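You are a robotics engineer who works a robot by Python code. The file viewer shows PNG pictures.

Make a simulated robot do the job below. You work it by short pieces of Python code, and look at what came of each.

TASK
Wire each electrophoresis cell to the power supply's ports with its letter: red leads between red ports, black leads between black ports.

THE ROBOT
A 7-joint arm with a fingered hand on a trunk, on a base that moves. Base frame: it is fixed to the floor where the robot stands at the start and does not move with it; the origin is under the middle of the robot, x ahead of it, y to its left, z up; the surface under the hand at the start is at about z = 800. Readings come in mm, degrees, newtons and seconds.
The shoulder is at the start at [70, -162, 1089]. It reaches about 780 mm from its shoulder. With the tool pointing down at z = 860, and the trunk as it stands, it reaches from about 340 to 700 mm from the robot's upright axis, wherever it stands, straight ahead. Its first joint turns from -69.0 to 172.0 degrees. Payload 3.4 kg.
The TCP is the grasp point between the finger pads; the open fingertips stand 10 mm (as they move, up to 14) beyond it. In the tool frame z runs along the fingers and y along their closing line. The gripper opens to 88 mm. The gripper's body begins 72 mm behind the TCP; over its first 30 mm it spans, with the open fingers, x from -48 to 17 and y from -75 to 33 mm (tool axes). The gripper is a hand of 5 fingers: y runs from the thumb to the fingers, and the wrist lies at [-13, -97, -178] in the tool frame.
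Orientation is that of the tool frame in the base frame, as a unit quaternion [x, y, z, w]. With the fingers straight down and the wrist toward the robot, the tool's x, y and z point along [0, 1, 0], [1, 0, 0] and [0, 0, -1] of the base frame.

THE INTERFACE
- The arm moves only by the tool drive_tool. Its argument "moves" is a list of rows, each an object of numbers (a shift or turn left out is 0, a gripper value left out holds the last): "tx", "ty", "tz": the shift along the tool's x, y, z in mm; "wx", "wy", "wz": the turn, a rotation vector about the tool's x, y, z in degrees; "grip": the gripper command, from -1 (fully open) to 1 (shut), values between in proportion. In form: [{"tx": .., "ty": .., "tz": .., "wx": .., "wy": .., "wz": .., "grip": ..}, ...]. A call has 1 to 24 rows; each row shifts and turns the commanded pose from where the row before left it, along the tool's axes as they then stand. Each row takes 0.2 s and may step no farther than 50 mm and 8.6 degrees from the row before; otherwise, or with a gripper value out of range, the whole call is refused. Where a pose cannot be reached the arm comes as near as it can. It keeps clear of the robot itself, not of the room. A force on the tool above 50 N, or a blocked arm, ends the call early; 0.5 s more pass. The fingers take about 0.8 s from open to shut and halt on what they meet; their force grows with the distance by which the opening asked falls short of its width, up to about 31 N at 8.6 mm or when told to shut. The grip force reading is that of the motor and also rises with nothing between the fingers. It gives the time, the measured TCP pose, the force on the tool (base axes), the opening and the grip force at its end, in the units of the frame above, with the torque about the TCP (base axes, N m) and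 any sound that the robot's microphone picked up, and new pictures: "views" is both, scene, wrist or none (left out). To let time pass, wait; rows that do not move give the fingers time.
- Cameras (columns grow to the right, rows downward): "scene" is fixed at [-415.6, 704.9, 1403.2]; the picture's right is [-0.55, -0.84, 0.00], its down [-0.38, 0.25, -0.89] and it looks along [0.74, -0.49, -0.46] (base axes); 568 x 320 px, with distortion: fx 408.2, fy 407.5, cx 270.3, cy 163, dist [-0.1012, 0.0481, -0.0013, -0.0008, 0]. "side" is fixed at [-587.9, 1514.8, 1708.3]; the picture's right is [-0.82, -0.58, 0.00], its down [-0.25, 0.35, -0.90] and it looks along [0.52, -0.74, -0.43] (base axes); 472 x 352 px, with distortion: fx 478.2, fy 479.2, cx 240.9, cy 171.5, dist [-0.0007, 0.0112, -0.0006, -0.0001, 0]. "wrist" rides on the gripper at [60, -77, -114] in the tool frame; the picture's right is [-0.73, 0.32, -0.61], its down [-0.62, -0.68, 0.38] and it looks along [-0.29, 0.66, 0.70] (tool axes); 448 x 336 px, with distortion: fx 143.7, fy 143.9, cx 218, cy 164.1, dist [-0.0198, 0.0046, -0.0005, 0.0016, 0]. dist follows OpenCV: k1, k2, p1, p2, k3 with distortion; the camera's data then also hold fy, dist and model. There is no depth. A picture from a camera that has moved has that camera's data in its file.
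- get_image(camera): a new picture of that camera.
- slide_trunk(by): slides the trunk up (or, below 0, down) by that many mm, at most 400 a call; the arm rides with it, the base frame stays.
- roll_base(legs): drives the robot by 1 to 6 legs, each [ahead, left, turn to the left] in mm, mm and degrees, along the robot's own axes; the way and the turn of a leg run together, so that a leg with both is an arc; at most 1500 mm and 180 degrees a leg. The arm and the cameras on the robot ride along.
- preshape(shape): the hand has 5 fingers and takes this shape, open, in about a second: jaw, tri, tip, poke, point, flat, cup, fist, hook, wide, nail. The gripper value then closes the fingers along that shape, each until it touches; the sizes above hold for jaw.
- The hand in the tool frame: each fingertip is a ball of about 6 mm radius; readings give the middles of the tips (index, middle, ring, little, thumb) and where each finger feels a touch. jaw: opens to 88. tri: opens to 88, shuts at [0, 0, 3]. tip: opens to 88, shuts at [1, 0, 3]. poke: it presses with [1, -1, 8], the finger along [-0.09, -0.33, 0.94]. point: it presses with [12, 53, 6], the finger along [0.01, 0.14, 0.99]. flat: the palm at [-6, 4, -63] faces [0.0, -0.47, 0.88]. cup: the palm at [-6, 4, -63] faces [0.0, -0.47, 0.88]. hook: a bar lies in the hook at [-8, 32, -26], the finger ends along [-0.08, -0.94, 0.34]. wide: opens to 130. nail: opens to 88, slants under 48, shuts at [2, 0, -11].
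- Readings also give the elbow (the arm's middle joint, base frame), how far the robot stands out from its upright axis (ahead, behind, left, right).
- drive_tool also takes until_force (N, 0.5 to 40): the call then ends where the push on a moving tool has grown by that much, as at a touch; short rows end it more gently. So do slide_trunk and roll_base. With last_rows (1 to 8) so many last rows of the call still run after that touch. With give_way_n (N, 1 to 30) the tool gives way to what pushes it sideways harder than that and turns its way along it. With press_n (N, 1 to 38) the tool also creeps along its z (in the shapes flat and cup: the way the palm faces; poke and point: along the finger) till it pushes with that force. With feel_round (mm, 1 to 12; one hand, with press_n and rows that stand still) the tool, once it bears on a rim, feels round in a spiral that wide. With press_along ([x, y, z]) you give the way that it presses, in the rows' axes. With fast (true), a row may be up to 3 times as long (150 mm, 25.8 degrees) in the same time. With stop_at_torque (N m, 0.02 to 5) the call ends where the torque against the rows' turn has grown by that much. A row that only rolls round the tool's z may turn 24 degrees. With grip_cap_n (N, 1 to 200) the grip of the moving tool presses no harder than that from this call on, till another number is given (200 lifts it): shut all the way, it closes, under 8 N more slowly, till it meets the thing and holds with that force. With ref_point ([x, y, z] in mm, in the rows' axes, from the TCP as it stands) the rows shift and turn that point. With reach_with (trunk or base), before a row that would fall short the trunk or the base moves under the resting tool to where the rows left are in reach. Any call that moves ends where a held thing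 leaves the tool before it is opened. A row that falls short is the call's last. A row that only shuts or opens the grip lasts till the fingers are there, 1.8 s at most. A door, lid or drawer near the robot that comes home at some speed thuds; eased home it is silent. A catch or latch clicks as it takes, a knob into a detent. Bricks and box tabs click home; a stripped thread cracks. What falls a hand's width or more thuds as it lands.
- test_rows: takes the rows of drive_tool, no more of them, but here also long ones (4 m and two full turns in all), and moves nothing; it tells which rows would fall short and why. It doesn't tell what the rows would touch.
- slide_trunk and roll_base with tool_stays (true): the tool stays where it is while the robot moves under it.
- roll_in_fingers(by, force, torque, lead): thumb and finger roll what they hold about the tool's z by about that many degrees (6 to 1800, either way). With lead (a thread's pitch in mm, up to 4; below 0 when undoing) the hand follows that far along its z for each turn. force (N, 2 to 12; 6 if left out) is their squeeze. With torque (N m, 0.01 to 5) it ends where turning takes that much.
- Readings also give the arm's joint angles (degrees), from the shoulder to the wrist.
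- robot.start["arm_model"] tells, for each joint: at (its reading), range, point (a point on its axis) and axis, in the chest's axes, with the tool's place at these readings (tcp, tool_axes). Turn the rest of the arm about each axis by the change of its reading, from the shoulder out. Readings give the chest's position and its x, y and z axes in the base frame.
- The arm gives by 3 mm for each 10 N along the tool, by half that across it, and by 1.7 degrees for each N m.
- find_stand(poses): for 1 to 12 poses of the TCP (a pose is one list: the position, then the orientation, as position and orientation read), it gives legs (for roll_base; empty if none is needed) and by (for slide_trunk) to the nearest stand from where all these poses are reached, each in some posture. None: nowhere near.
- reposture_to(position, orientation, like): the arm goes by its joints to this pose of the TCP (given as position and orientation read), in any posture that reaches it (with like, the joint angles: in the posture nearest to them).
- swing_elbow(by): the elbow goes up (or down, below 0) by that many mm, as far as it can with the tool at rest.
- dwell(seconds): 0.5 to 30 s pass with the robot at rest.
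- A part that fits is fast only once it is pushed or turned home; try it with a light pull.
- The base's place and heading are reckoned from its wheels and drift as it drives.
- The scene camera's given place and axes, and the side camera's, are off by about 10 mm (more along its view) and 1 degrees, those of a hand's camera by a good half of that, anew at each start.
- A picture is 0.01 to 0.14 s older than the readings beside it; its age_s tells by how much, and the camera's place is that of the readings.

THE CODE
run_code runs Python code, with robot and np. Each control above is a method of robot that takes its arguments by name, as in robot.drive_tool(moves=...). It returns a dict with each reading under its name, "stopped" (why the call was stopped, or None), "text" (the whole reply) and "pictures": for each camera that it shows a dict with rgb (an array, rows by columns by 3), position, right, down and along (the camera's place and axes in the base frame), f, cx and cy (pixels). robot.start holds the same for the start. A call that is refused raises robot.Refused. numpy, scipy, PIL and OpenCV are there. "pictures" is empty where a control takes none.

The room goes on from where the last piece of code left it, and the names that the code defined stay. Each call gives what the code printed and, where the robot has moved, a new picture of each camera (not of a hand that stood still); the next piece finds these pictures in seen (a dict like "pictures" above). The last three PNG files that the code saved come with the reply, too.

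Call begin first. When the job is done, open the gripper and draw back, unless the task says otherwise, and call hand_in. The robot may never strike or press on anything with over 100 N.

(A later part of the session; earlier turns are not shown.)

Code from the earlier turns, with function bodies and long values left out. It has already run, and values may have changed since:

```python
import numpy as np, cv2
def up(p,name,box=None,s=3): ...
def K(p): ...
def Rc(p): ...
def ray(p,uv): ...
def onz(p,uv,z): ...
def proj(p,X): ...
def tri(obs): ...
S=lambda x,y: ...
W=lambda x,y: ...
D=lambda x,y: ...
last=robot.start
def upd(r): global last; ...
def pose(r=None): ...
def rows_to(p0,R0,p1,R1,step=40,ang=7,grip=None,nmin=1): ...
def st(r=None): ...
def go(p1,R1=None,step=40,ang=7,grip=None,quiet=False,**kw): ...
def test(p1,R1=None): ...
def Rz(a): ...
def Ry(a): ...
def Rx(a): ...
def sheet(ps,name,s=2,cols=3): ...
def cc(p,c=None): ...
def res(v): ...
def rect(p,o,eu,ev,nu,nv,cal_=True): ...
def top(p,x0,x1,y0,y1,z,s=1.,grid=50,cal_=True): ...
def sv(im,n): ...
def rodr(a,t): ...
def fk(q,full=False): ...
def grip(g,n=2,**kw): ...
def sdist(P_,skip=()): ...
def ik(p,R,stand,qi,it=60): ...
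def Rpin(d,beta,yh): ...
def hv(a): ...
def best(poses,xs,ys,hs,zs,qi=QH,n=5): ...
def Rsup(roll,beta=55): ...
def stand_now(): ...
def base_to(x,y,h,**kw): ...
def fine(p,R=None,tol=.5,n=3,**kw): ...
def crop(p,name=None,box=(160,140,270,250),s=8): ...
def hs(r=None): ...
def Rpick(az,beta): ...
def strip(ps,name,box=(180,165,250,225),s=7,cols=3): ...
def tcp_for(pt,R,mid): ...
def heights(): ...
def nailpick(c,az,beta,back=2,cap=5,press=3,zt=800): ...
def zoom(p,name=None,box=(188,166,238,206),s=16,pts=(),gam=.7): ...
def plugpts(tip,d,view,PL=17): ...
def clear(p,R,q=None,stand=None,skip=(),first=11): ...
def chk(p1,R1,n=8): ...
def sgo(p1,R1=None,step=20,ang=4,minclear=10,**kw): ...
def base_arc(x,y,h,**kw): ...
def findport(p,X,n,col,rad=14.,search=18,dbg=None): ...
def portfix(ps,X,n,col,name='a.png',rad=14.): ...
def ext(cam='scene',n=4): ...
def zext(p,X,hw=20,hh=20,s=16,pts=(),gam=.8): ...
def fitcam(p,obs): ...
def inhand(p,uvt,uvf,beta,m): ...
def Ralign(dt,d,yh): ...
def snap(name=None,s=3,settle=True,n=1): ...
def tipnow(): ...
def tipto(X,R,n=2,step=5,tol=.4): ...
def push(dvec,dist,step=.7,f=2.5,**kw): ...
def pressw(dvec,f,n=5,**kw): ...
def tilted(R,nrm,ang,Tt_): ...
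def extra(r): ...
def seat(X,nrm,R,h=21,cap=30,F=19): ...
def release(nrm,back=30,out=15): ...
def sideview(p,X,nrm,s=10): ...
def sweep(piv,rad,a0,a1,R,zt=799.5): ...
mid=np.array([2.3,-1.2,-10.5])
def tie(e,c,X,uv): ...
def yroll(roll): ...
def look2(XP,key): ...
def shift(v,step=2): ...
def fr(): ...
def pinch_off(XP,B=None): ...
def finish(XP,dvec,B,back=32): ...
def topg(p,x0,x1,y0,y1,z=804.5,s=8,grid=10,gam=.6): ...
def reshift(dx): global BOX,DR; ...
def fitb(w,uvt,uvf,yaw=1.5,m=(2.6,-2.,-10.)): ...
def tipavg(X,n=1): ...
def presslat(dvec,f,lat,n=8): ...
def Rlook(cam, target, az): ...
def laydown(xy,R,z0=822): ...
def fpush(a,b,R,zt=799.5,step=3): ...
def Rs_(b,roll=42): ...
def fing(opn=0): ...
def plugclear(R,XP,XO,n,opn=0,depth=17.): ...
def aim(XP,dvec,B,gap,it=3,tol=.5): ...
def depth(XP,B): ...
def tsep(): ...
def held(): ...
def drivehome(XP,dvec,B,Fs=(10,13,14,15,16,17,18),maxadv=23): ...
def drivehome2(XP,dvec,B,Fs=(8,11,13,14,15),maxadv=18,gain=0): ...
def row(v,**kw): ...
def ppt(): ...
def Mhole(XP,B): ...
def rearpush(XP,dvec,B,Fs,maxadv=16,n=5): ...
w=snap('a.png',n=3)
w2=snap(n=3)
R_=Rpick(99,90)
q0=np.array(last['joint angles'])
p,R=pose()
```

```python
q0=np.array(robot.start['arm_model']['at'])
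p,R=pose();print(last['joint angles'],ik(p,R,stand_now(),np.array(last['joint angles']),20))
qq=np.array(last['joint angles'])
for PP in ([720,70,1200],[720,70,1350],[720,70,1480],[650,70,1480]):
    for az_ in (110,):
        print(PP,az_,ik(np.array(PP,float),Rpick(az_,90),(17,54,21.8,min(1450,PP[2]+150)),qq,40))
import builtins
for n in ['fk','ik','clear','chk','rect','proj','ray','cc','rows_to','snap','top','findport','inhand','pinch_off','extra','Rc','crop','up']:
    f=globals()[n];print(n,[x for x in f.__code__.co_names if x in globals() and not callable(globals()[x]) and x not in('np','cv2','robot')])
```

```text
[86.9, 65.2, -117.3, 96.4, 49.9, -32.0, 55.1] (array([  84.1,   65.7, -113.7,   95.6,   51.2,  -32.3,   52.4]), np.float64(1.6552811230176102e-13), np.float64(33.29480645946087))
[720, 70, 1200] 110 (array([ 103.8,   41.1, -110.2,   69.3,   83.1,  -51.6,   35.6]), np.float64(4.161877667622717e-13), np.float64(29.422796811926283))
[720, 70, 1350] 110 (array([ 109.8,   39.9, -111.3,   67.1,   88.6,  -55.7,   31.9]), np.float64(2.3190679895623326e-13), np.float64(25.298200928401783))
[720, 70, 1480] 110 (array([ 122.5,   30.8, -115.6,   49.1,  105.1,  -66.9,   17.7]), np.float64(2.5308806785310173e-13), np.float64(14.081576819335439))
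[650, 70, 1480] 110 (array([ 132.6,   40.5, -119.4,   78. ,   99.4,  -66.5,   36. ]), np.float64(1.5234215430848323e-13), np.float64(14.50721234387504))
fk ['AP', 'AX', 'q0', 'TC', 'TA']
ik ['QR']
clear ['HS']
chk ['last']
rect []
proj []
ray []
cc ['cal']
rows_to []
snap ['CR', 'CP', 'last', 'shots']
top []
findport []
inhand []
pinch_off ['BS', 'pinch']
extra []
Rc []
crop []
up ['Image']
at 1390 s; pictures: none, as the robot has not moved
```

```python
nailpick((579.8,-42.5),99,90,back=-1,zt=799)
assert held()
grip(1,3,grip_cap_n=16);hs()
shift([0,0,20],4)
sgo([640,-20,900],Rpick(105,90),step=10)
sgo([710,50,1020],Rpick(110,90),step=12);hs()
w=snap('a.png',n=1)
upd(robot.slide_trunk(by=150,until_force=3));hs();print(last['stopped'],stand_now())
w=snap('b.png',n=1)
```

```text
approach err [ 0.2 -0.1 -2.2]
pos [582.2 -42.7 797.2] F [1.2 0.  0.2] w 22.1 gf 0.1 J [  67.   61. -108.   98.   22.  -44.   91.] stop stopped in row 13: the force on the tool changed by as much as was asked; the commanded pose now lies on the row's line, as far along as the tool got
   err 10.8 mm 0.3 deg
  w 22.7 gf 0.0 tips [[2.3, 17.1, -11.4], [-8.1, -2.4, -38.9], [2.6, -17.6, -12.7]] touch [[5.1, 14.6, -5.0], None, None, None, None] F [0.51, 0.15, 2.09] pos [582.3, -42.7, 796.8] 
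[808.3, 835.7, 843.2, 848.9, 809.4]
  w 8.4 gf 4.9 tips [[3.4, 7.3, -11.6], [-7.2, -2.8, -46.7], [2.3, -11.8, -12.5]] touch [[3.6, 7.3, -9.0], None, None, None, [1.4, -8.0, -9.9]] F [0.51, 0.03, 2.7] pos [582.8, -42.1, 794.1] 
[805.7, 840.8, 847.6, 850.8, 806.6]
  w 8.4 gf 5.6 tips [[3.4, 7.3, -11.6], [-6.9, -2.1, -47.9], [2.3, -11.8, -12.5]] touch [[4.2, 7.3, -8.7], None, None, None, [1.9, -8.2, -9.3]] F [0.59, 0.09, 3.6] pos [582.8, -42.1, 794.1] 
  w 6.7 gf 16.4 tips [[5.5, 6.7, -10.6], [-7.1, -2.1, -48.5], [2.1, -11.0, -12.4]] touch [[5.0, 5.4, -10.2], None, None, None, [2.9, -7.0, -11.8]] F [0.71, -0.41, 3.36] pos [581.4, -43.5, 794.3] 
at [639.6 -19.2 900.3] J [  84.   60. -108.   95.   48.  -44.   65.] clear ((41.9, 'ps', 17), 37, np.float64(0.0)) w 5.9 gf 16.2
at [ 710.2   51.5 1018.9] J [  94.   47. -100.   75.   72.  -52.   39.] clear ((104.6, 'wall', 14), 30, np.float64(0.0)) w 5.3 gf 16.0
  w 5.3 gf 16.0 tips [[3.2, 7.0, -11.7], [-7.3, -1.2, -49.5], [1.8, -10.0, -11.1]] touch [[2.7, 4.8, -11.2], None, None, None, [2.1, -7.9, -11.0]] F [1.2, 0.3, 0.2] pos [710.2, 51.5, 1018.9] 
  w 5.5 gf 15.5 tips [[3.2, 7.0, -11.7], [-7.3, -1.2, -49.5], [1.8, -11.9, -12.3]] touch [[3.0, 4.5, -11.3], None, None, None, [1.9, -7.7, -10.8]] F [0.6, -0.1, 0.1] pos [711.0, 50.2, 1169.4] 
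None (17.0, 54.0, 21.8, 1367.4)
at 1418 s; pictures: scene, wrist, side, a.png, b.png
```

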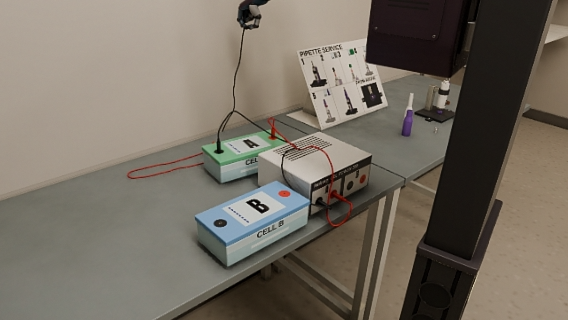

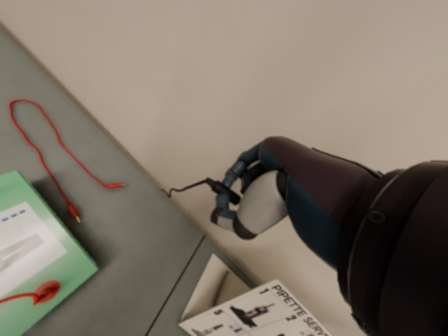

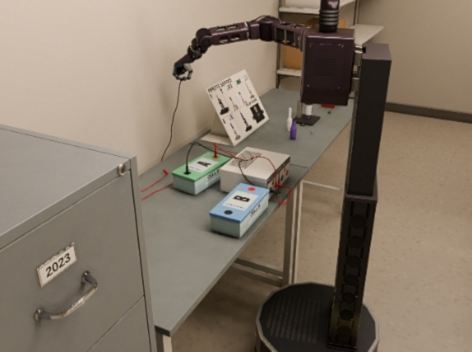

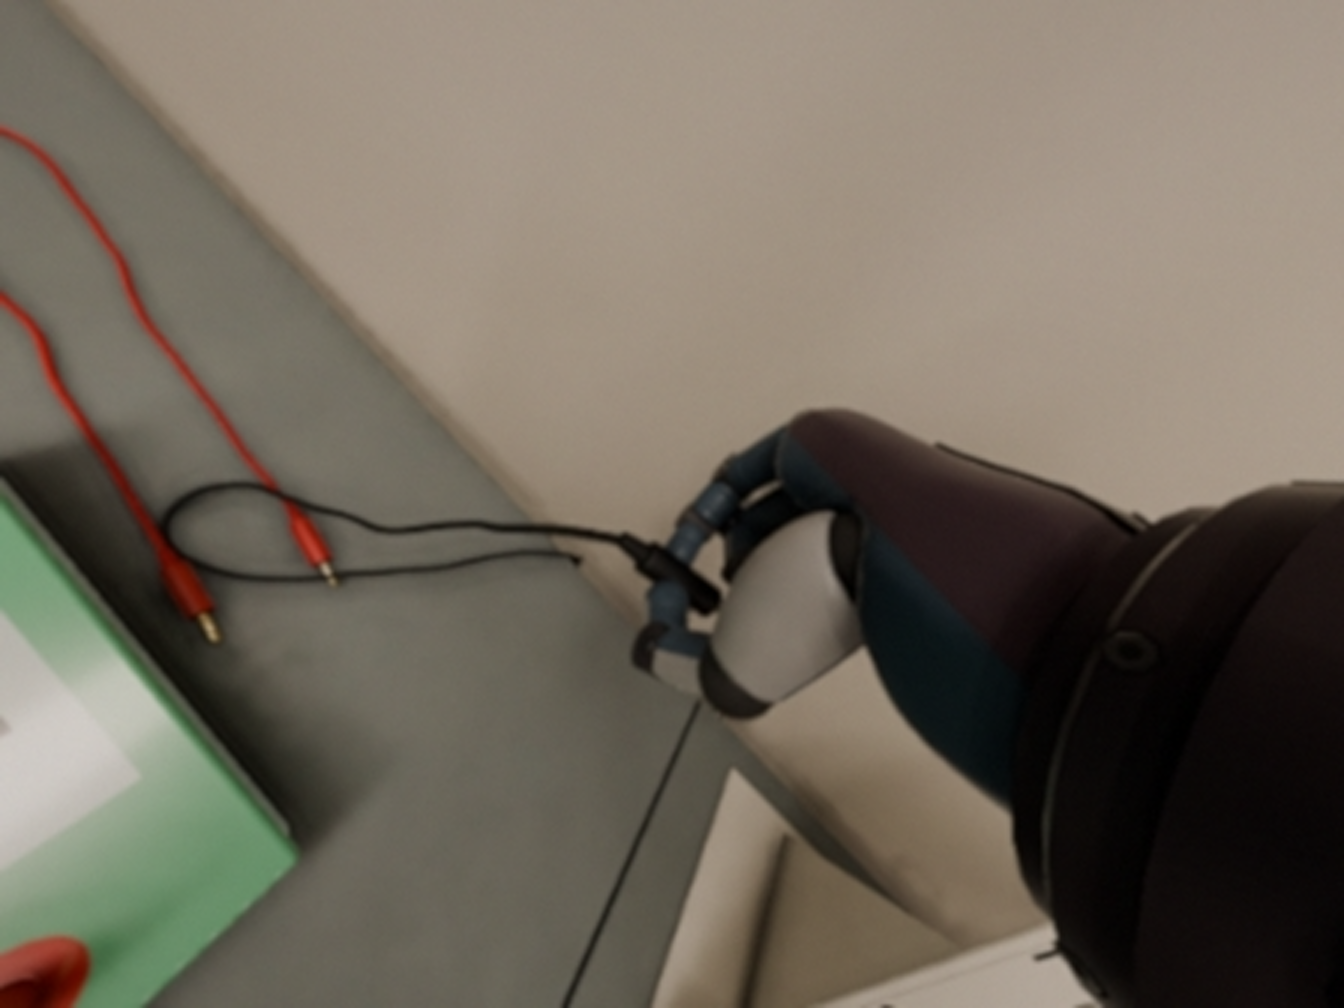

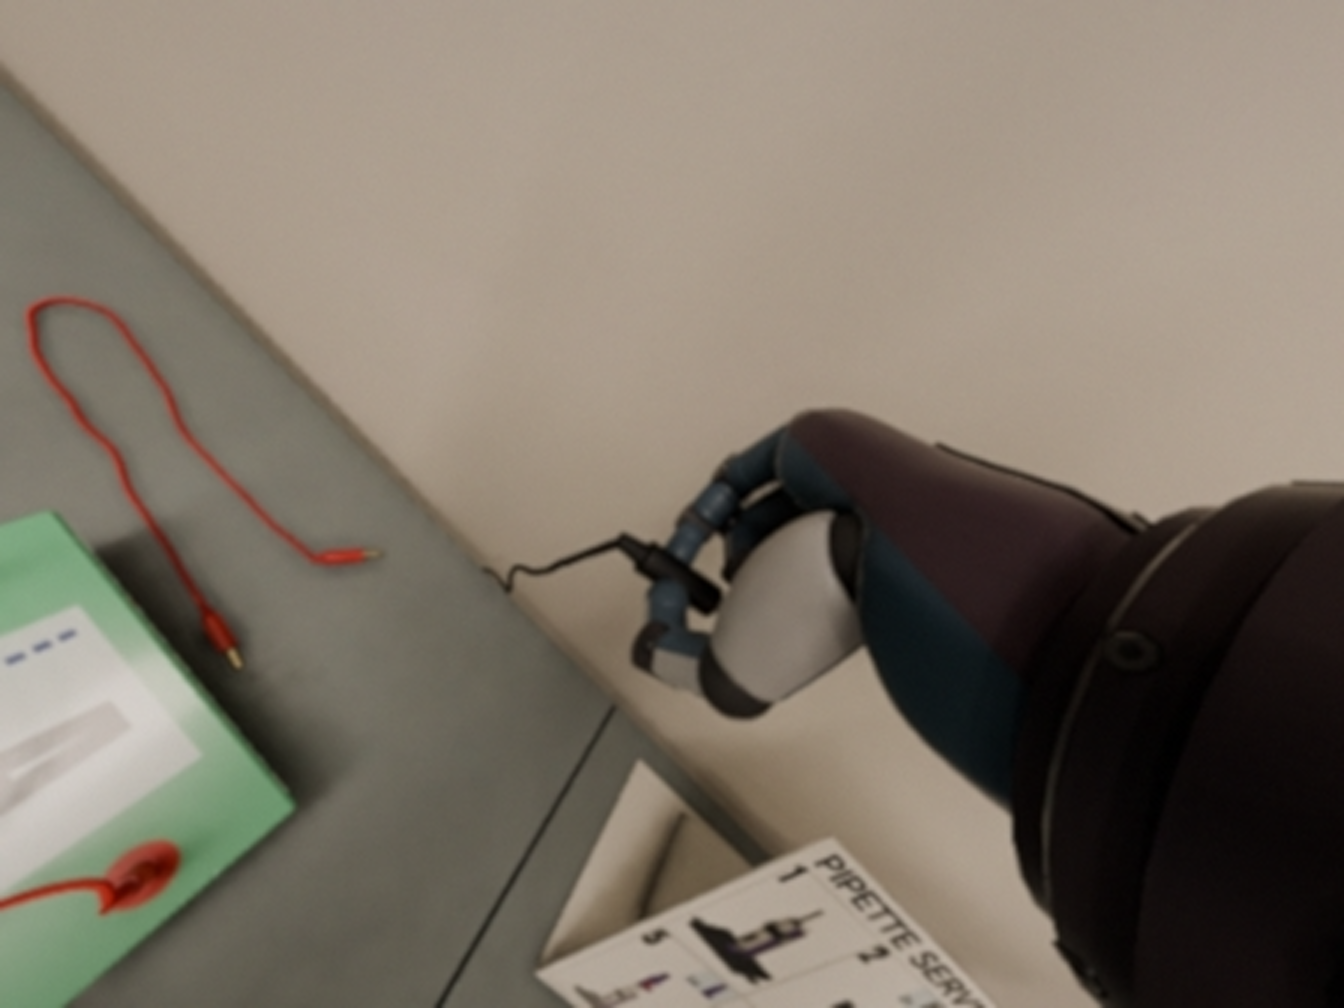

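```python
upd(robot.dwell(seconds=.5));hs();st()
w=snap('a.png',3);e=ext();up(e,'b.png',None,3);e2=ext('side');up(e2,'c.png',None,3)
```

```text
w 5.5 gf 15.8 tips [[3.2, 7.0, -11.7], [-7.3, -1.2, -49.5], [1.8, -11.9, -12.3]] touch [[2.5, 4.0, -12.1], None, None, None, [1.8, -7.6, -10.7]] F [0.19, 0.05, -0.47] pos [711.0, 50.1, 1169.2] 
pos [ 711.    50.1 1169.2] F [ 0.1 -0.3 -1. ] w 5.5 gf 15.8 J [  94.   47. -100.   76.   72.  -53.   39.] stop None
at 1419 s; pictures: scene, wrist, side, a.png, b.png, c.png
```

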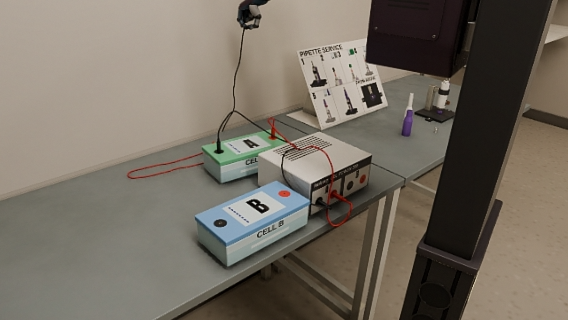

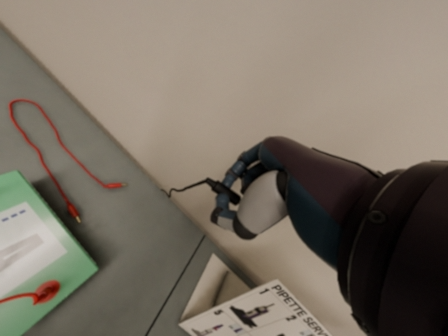

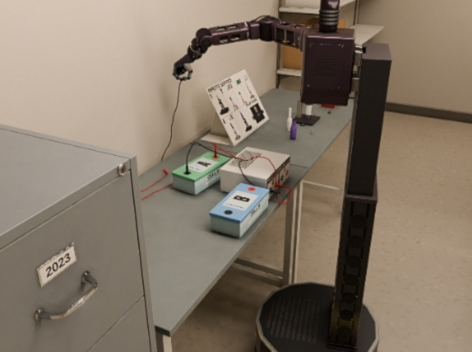

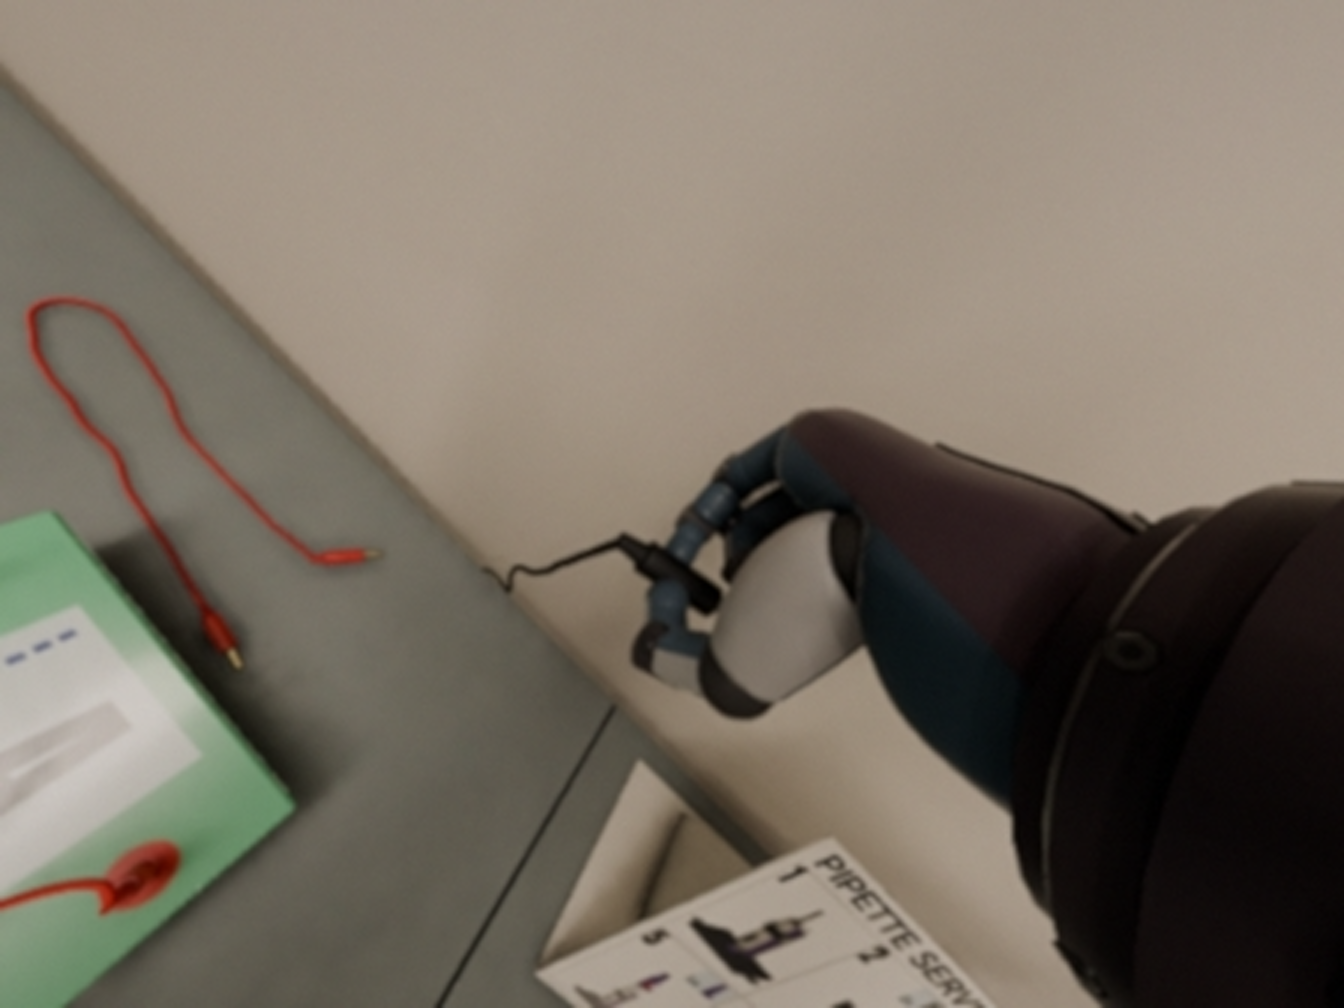

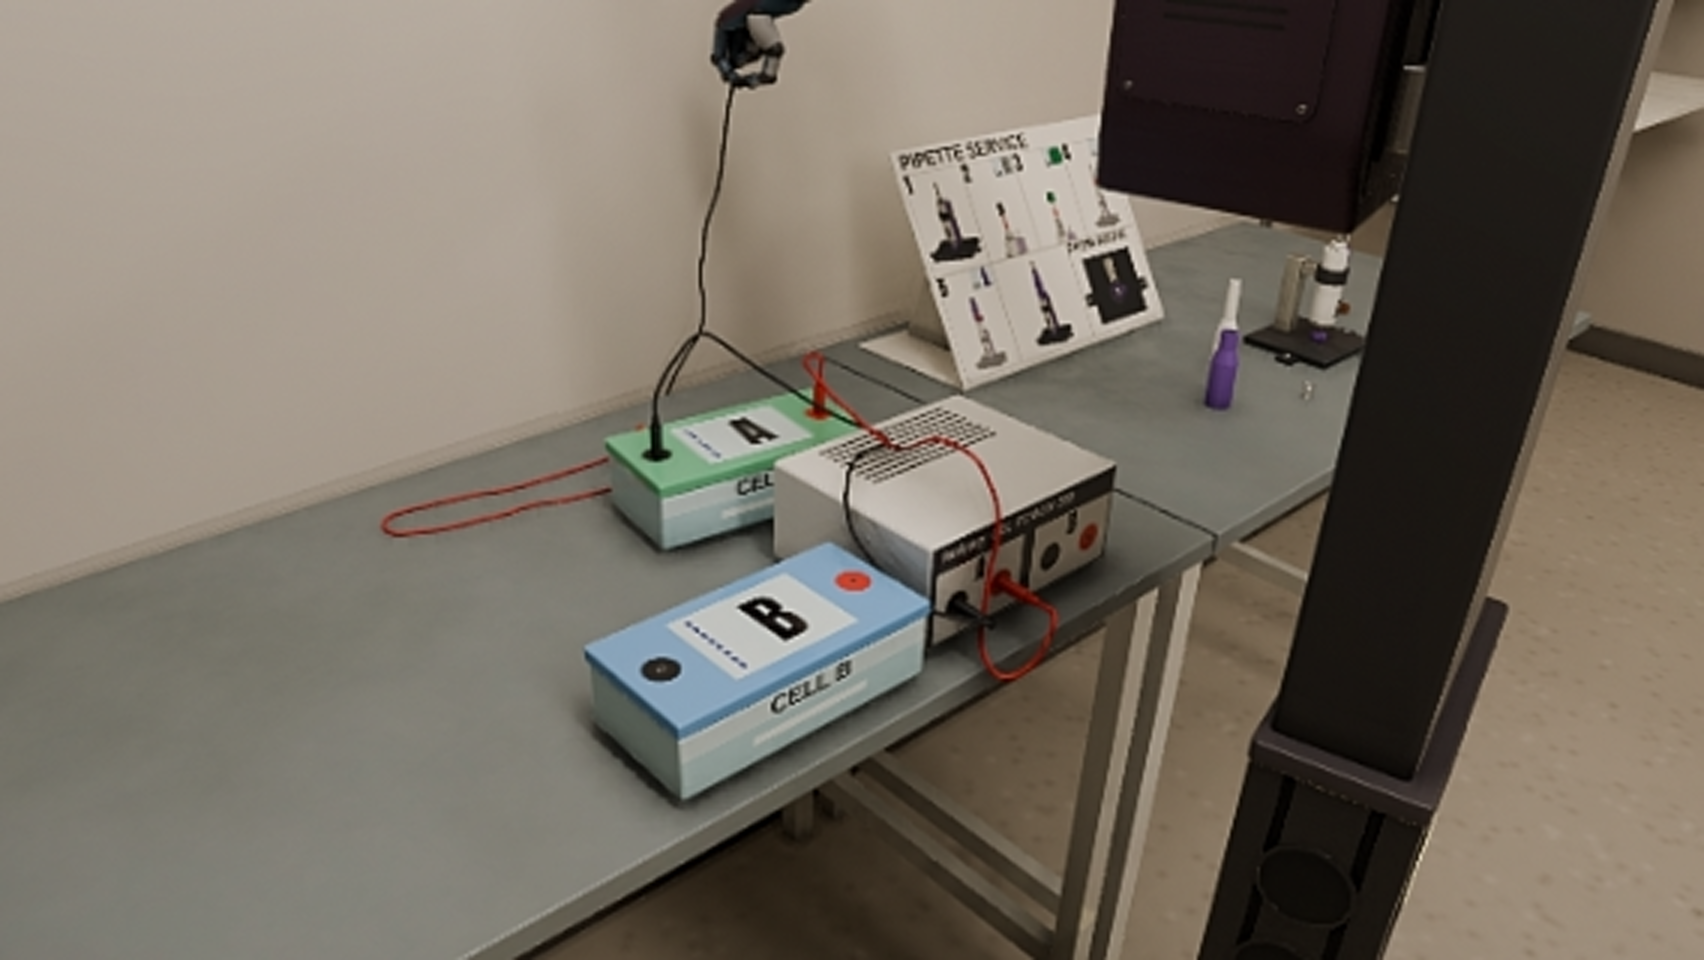

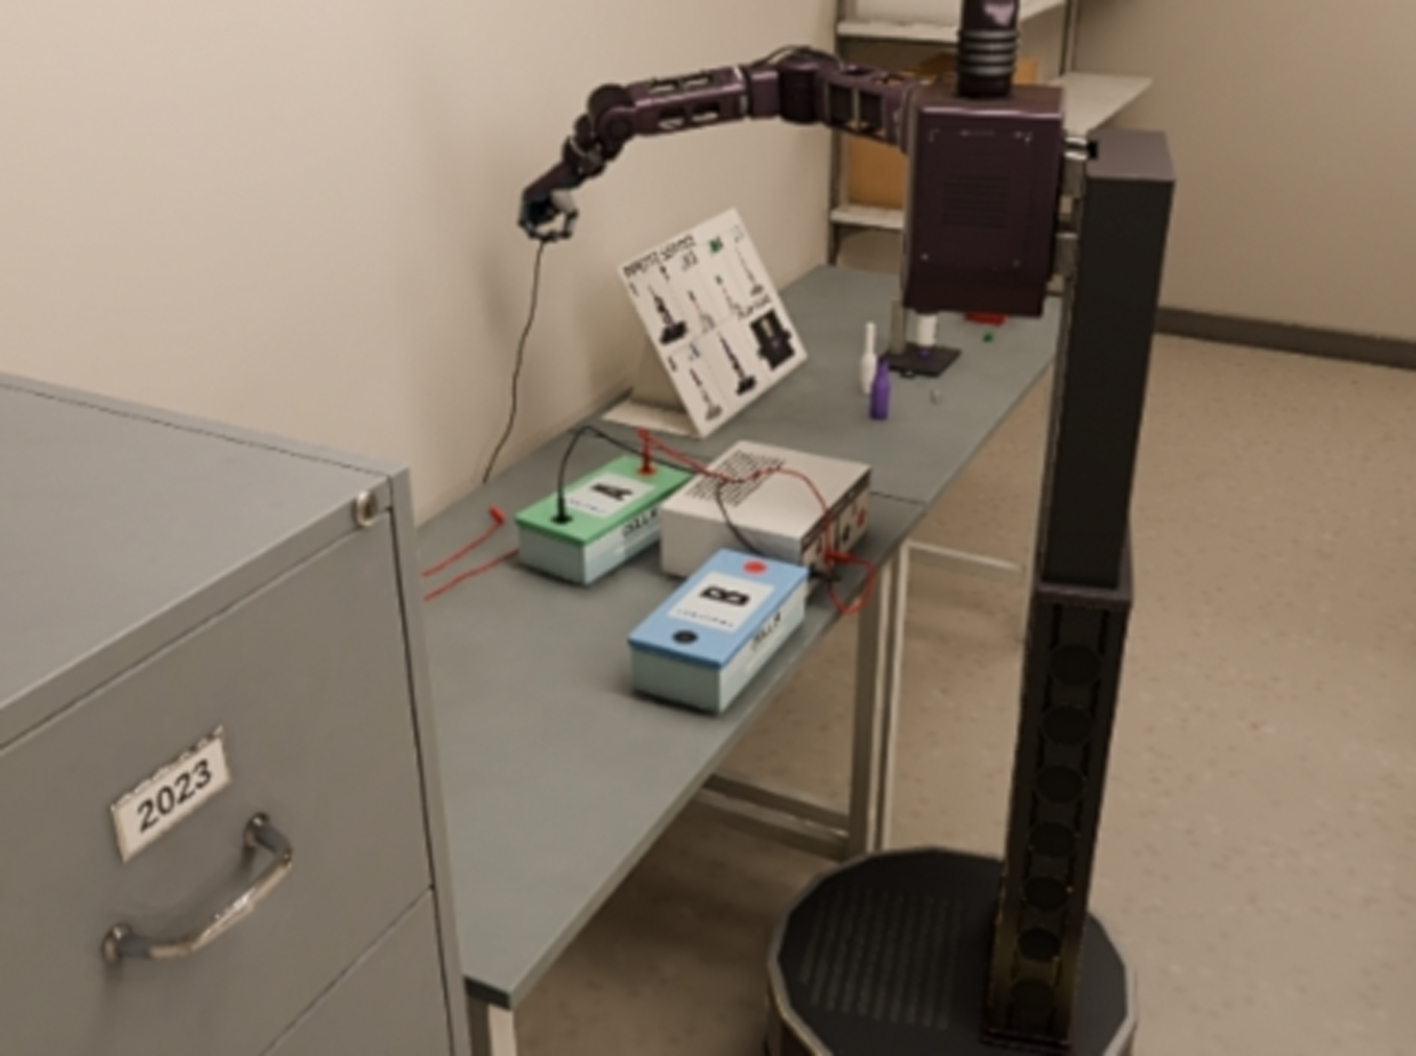

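```python
r=upd(robot.slide_trunk(by=78,until_force=2.5));st();upd(robot.dwell(seconds=.5));hs();print(stand_now())
if not r['stopped'] and held():
    R=Rpick(110,90)
    print(test([711,55,1330],R)[:200],chk(np.array([711,55,1330.]),R))
    r=go([711,55,1330],R,step=4,until_force=2.5);upd(robot.dwell(seconds=.5));hs()
w=snap();up(w,'a.png',(100,140,300,260),6);e2=ext('side');up(e2,'c.png',(80,0,330,200),5)
```

```text
pos [ 710.5   50.1 1246.9] F [ 0.1 -0.4  0.9] w 5.5 gf 16.6 J [  94.   47. -100.   76.   72.  -52.   39.] stop None
  w 5.5 gf 15.4 tips [[3.2, 7.0, -11.7], [-7.3, -1.2, -49.5], [1.8, -11.9, -12.3]] touch [[2.6, 3.8, -11.2], None, None, None, [2.7, -8.1, -11.2]] F [0.32, 0.19, 0.1] pos [710.6, 50.0, 1247.3] 
(17.0, 54.0, 21.8, 1446.3)
every row is in reach
fingertips at the last pose, as now bent (base frame): [[716.0, 61.0, 1341.0], [712.0, 48.0, 1379.0], [714.0, 34.0, 1385.0], [716.0, 25.0, 1389.0], [699.0, 53.0, 1342.0]] ((102.9, 'wall', 14), 22, np.float64(0.0))
pos [ 711.1   53.3 1329.4] F [ 0.4 -1.3 -0.2] w 5.5 gf 16.1 J [102.  46. -98.  74.  78. -61.  34.] stop None
   err 1.8 mm 0.0 deg
  w 5.5 gf 15.6 tips [[3.2, 7.0, -11.7], [-7.3, -1.2, -49.5], [1.8, -11.9, -12.3]] touch [[3.1, 3.4, -11.5], None, None, None, [1.9, -8.1, -10.2]] F [-0.04, 0.0, -0.53] pos [711.2, 53.3, 1329.2]
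at 1431 s; pictures: scene, wrist, side, a.png, c.png
```

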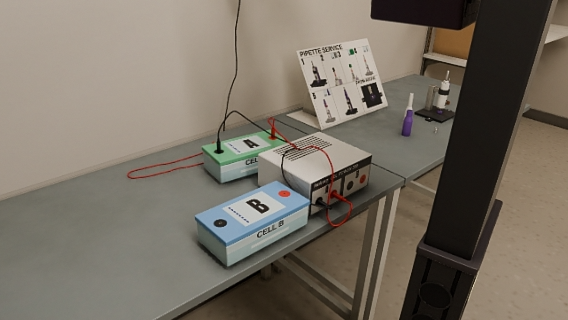

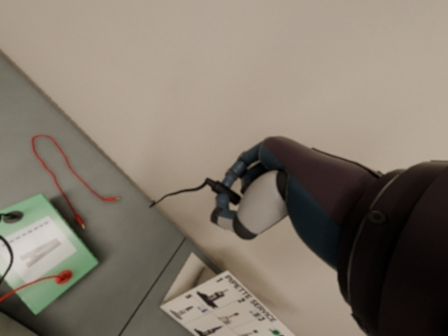

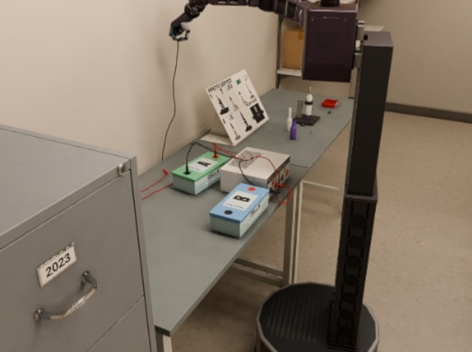

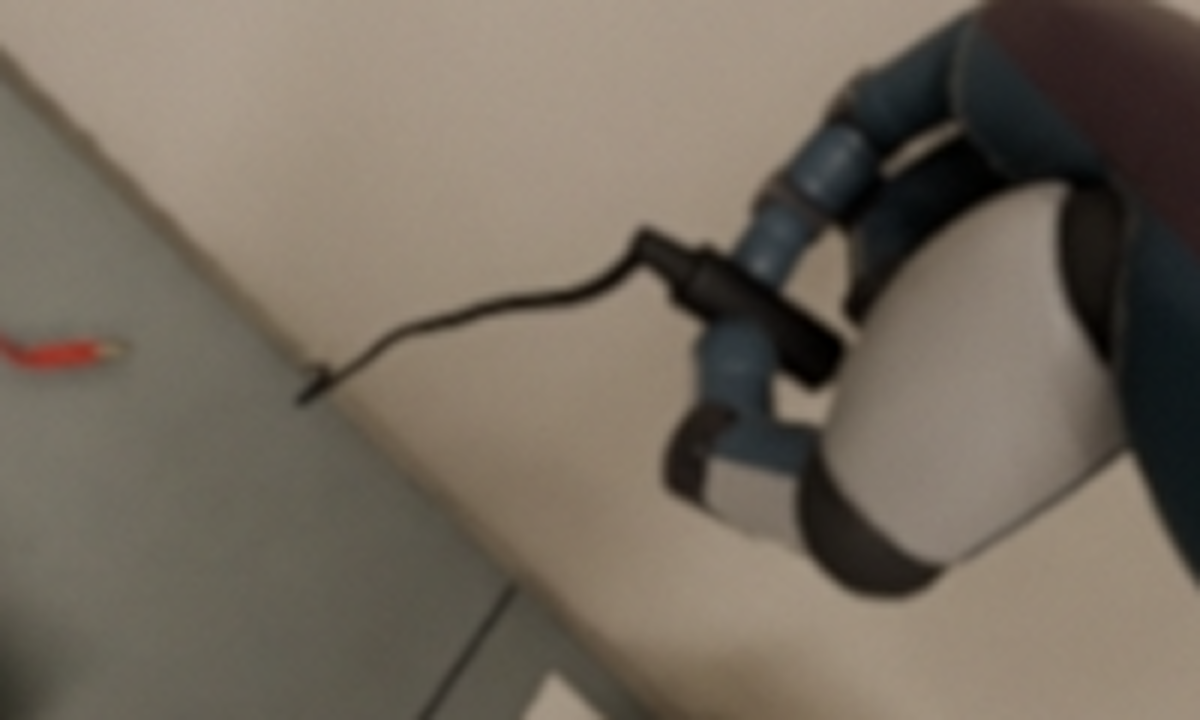

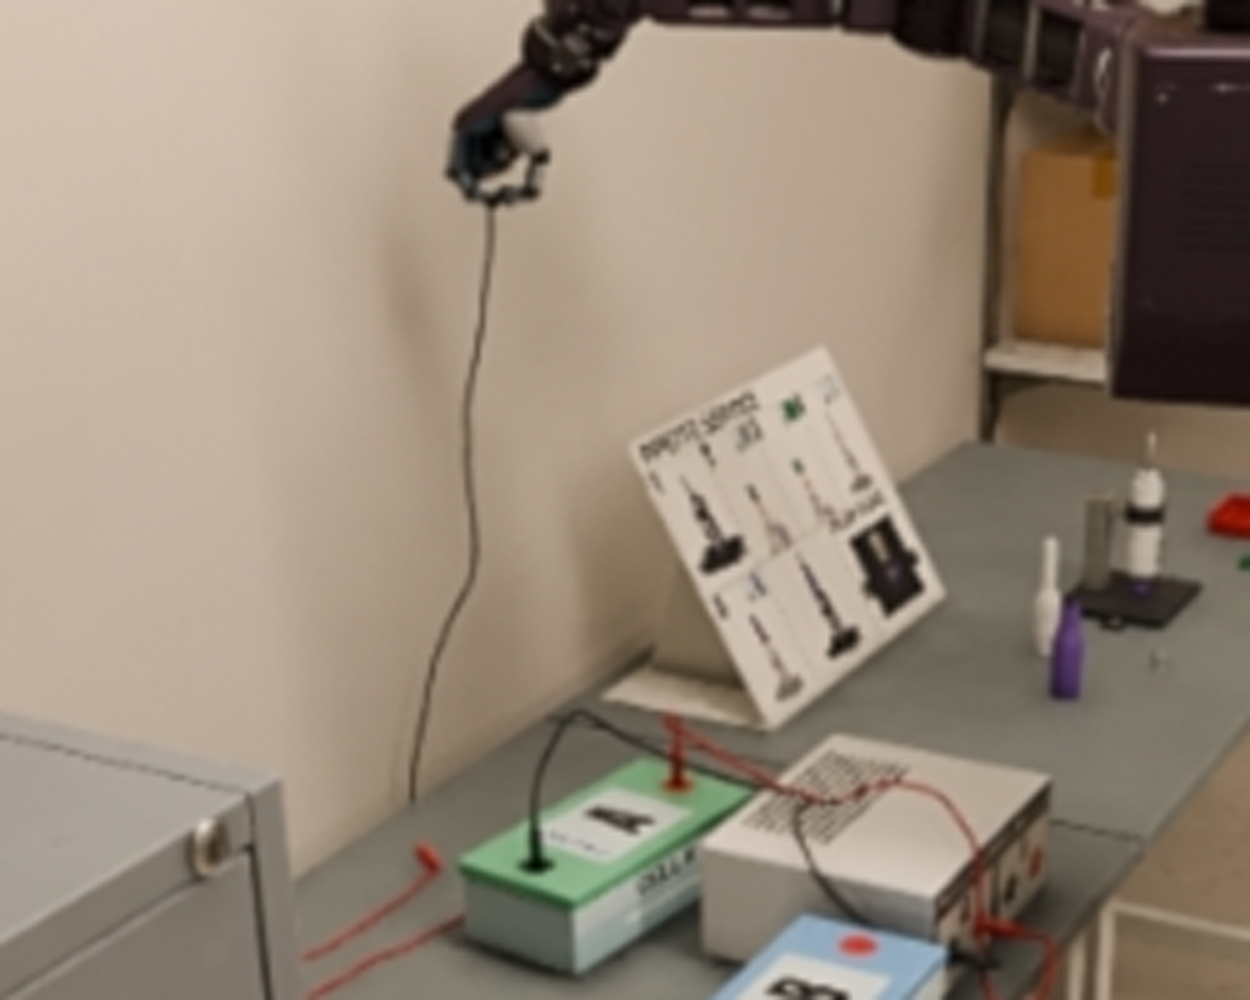

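```python
R=Rpick(110,90)
for tg in ([730,85,1410],):
    print(test(tg,R)[:100],chk(np.array(tg,float),R))
    r=go(tg,R,step=3,until_force=2.);upd(robot.dwell(seconds=.5));hs()
w=snap();up(w,'a.png',(100,140,300,260),6);e2=ext('side');up(e2,'c.png',(80,0,330,200),5)
```

```text
every row is in reach
fingertips at the last pose, as now bent (base frame): [[734.0, 92.0, 1421.0], ((79.9, 'wall', 14), 17, np.float64(0.0))
pos [ 726.2   87.1 1412. ] F [ 0.3 -0.6 -0.5] w 5.5 gf 16.5 J [108.  34. -94.  57.  83. -70.  26.] stop None
   err 4.8 mm 0.0 deg
  w 5.5 gf 16.1 tips [[3.2, 7.0, -11.7], [-7.3, -1.2, -49.5], [1.8, -11.9, -12.3]] touch [[3.3, 3.8, -10.9], None, None, None, [2.9, -7.6, -10.6]] F [-0.11, -0.02, 0.09] pos [726.2, 87.0, 1411.9]
at 1439 s; pictures: scene, wrist, side, a.png, c.png
```

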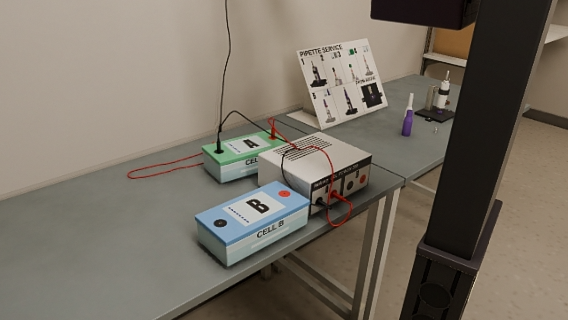

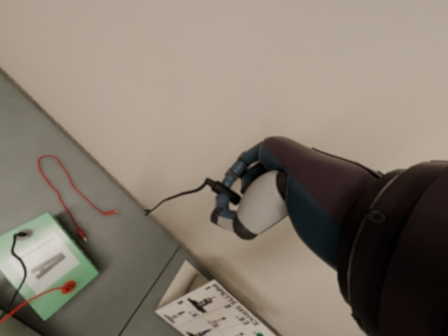

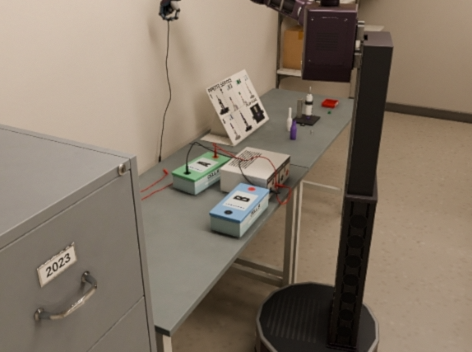

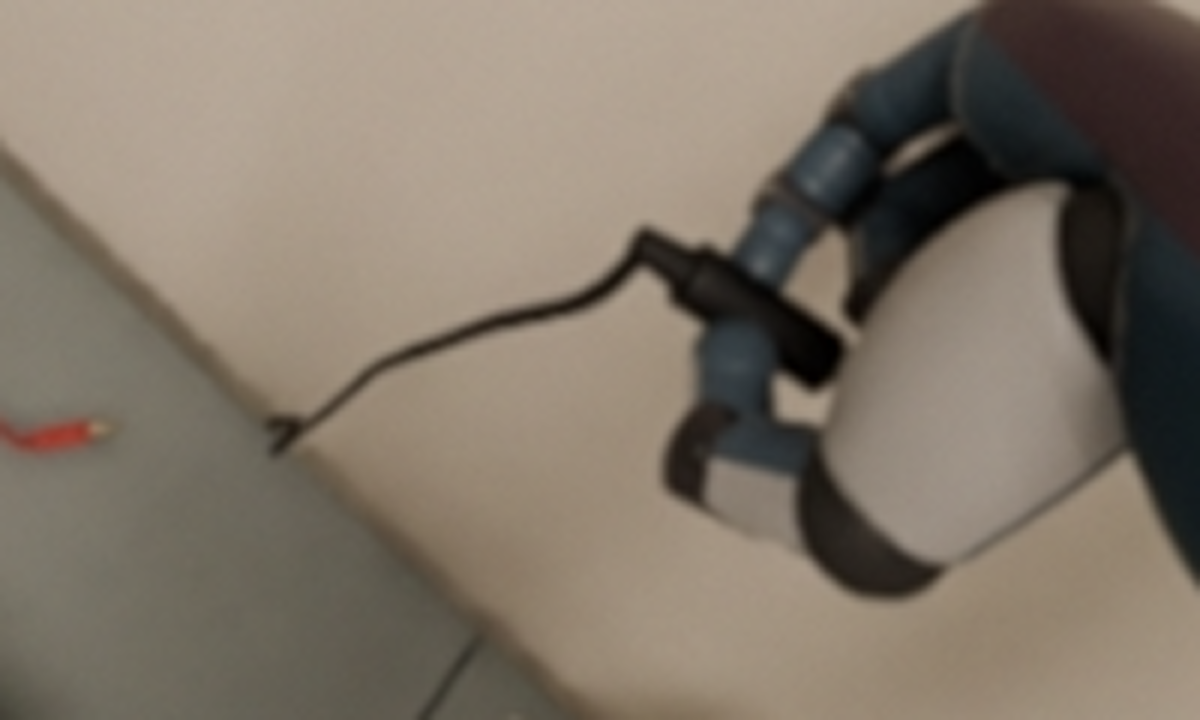

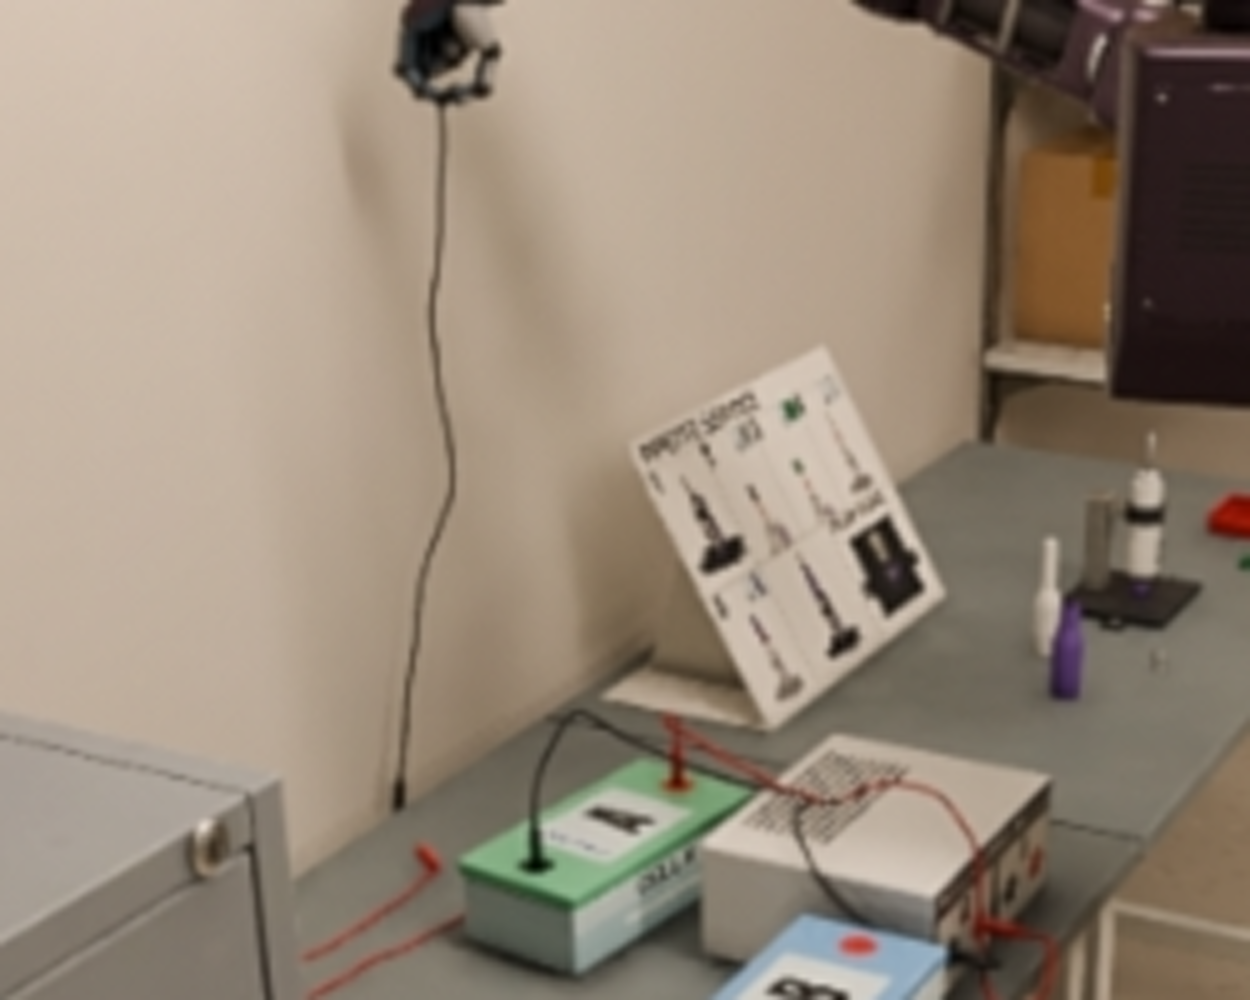

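```python
for tg in ([718,100,1480],):
    print(test(tg,R)[:100],chk(np.array(tg,float),R))
    r=go(tg,R,step=3,until_force=2.);upd(robot.dwell(seconds=2));hs()
w=snap();up(w,'a.png',(100,140,300,260),6);e2=ext('side');up(e2,'c.png',(80,0,330,200),5)
```

```text
every row is in reach
fingertips at the last pose, as now bent (base frame): [[725.0, 106.0, 1490.0] ((84.2, 'wall', 14), 11, np.float64(0.0))
pos [ 721.3  100.8 1475.2] F [-0.1  0.4 -1. ] w 5.5 gf 16.3 J [114.  28. -95.  46.  88. -75.  21.] stop None
   err 5.9 mm 0.1 deg
  w 5.5 gf 16.4 tips [[3.2, 7.0, -11.7], [-7.3, -1.2, -49.5], [1.8, -11.9, -12.3]] touch [[3.1, 3.5, -10.9], None, None, None, [2.0, -8.4, -11.5]] F [-0.1, 0.11, -0.48] pos [721.4, 100.6, 1475.2]
at 1447 s; pictures: scene, wrist, side, a.png, c.png
```

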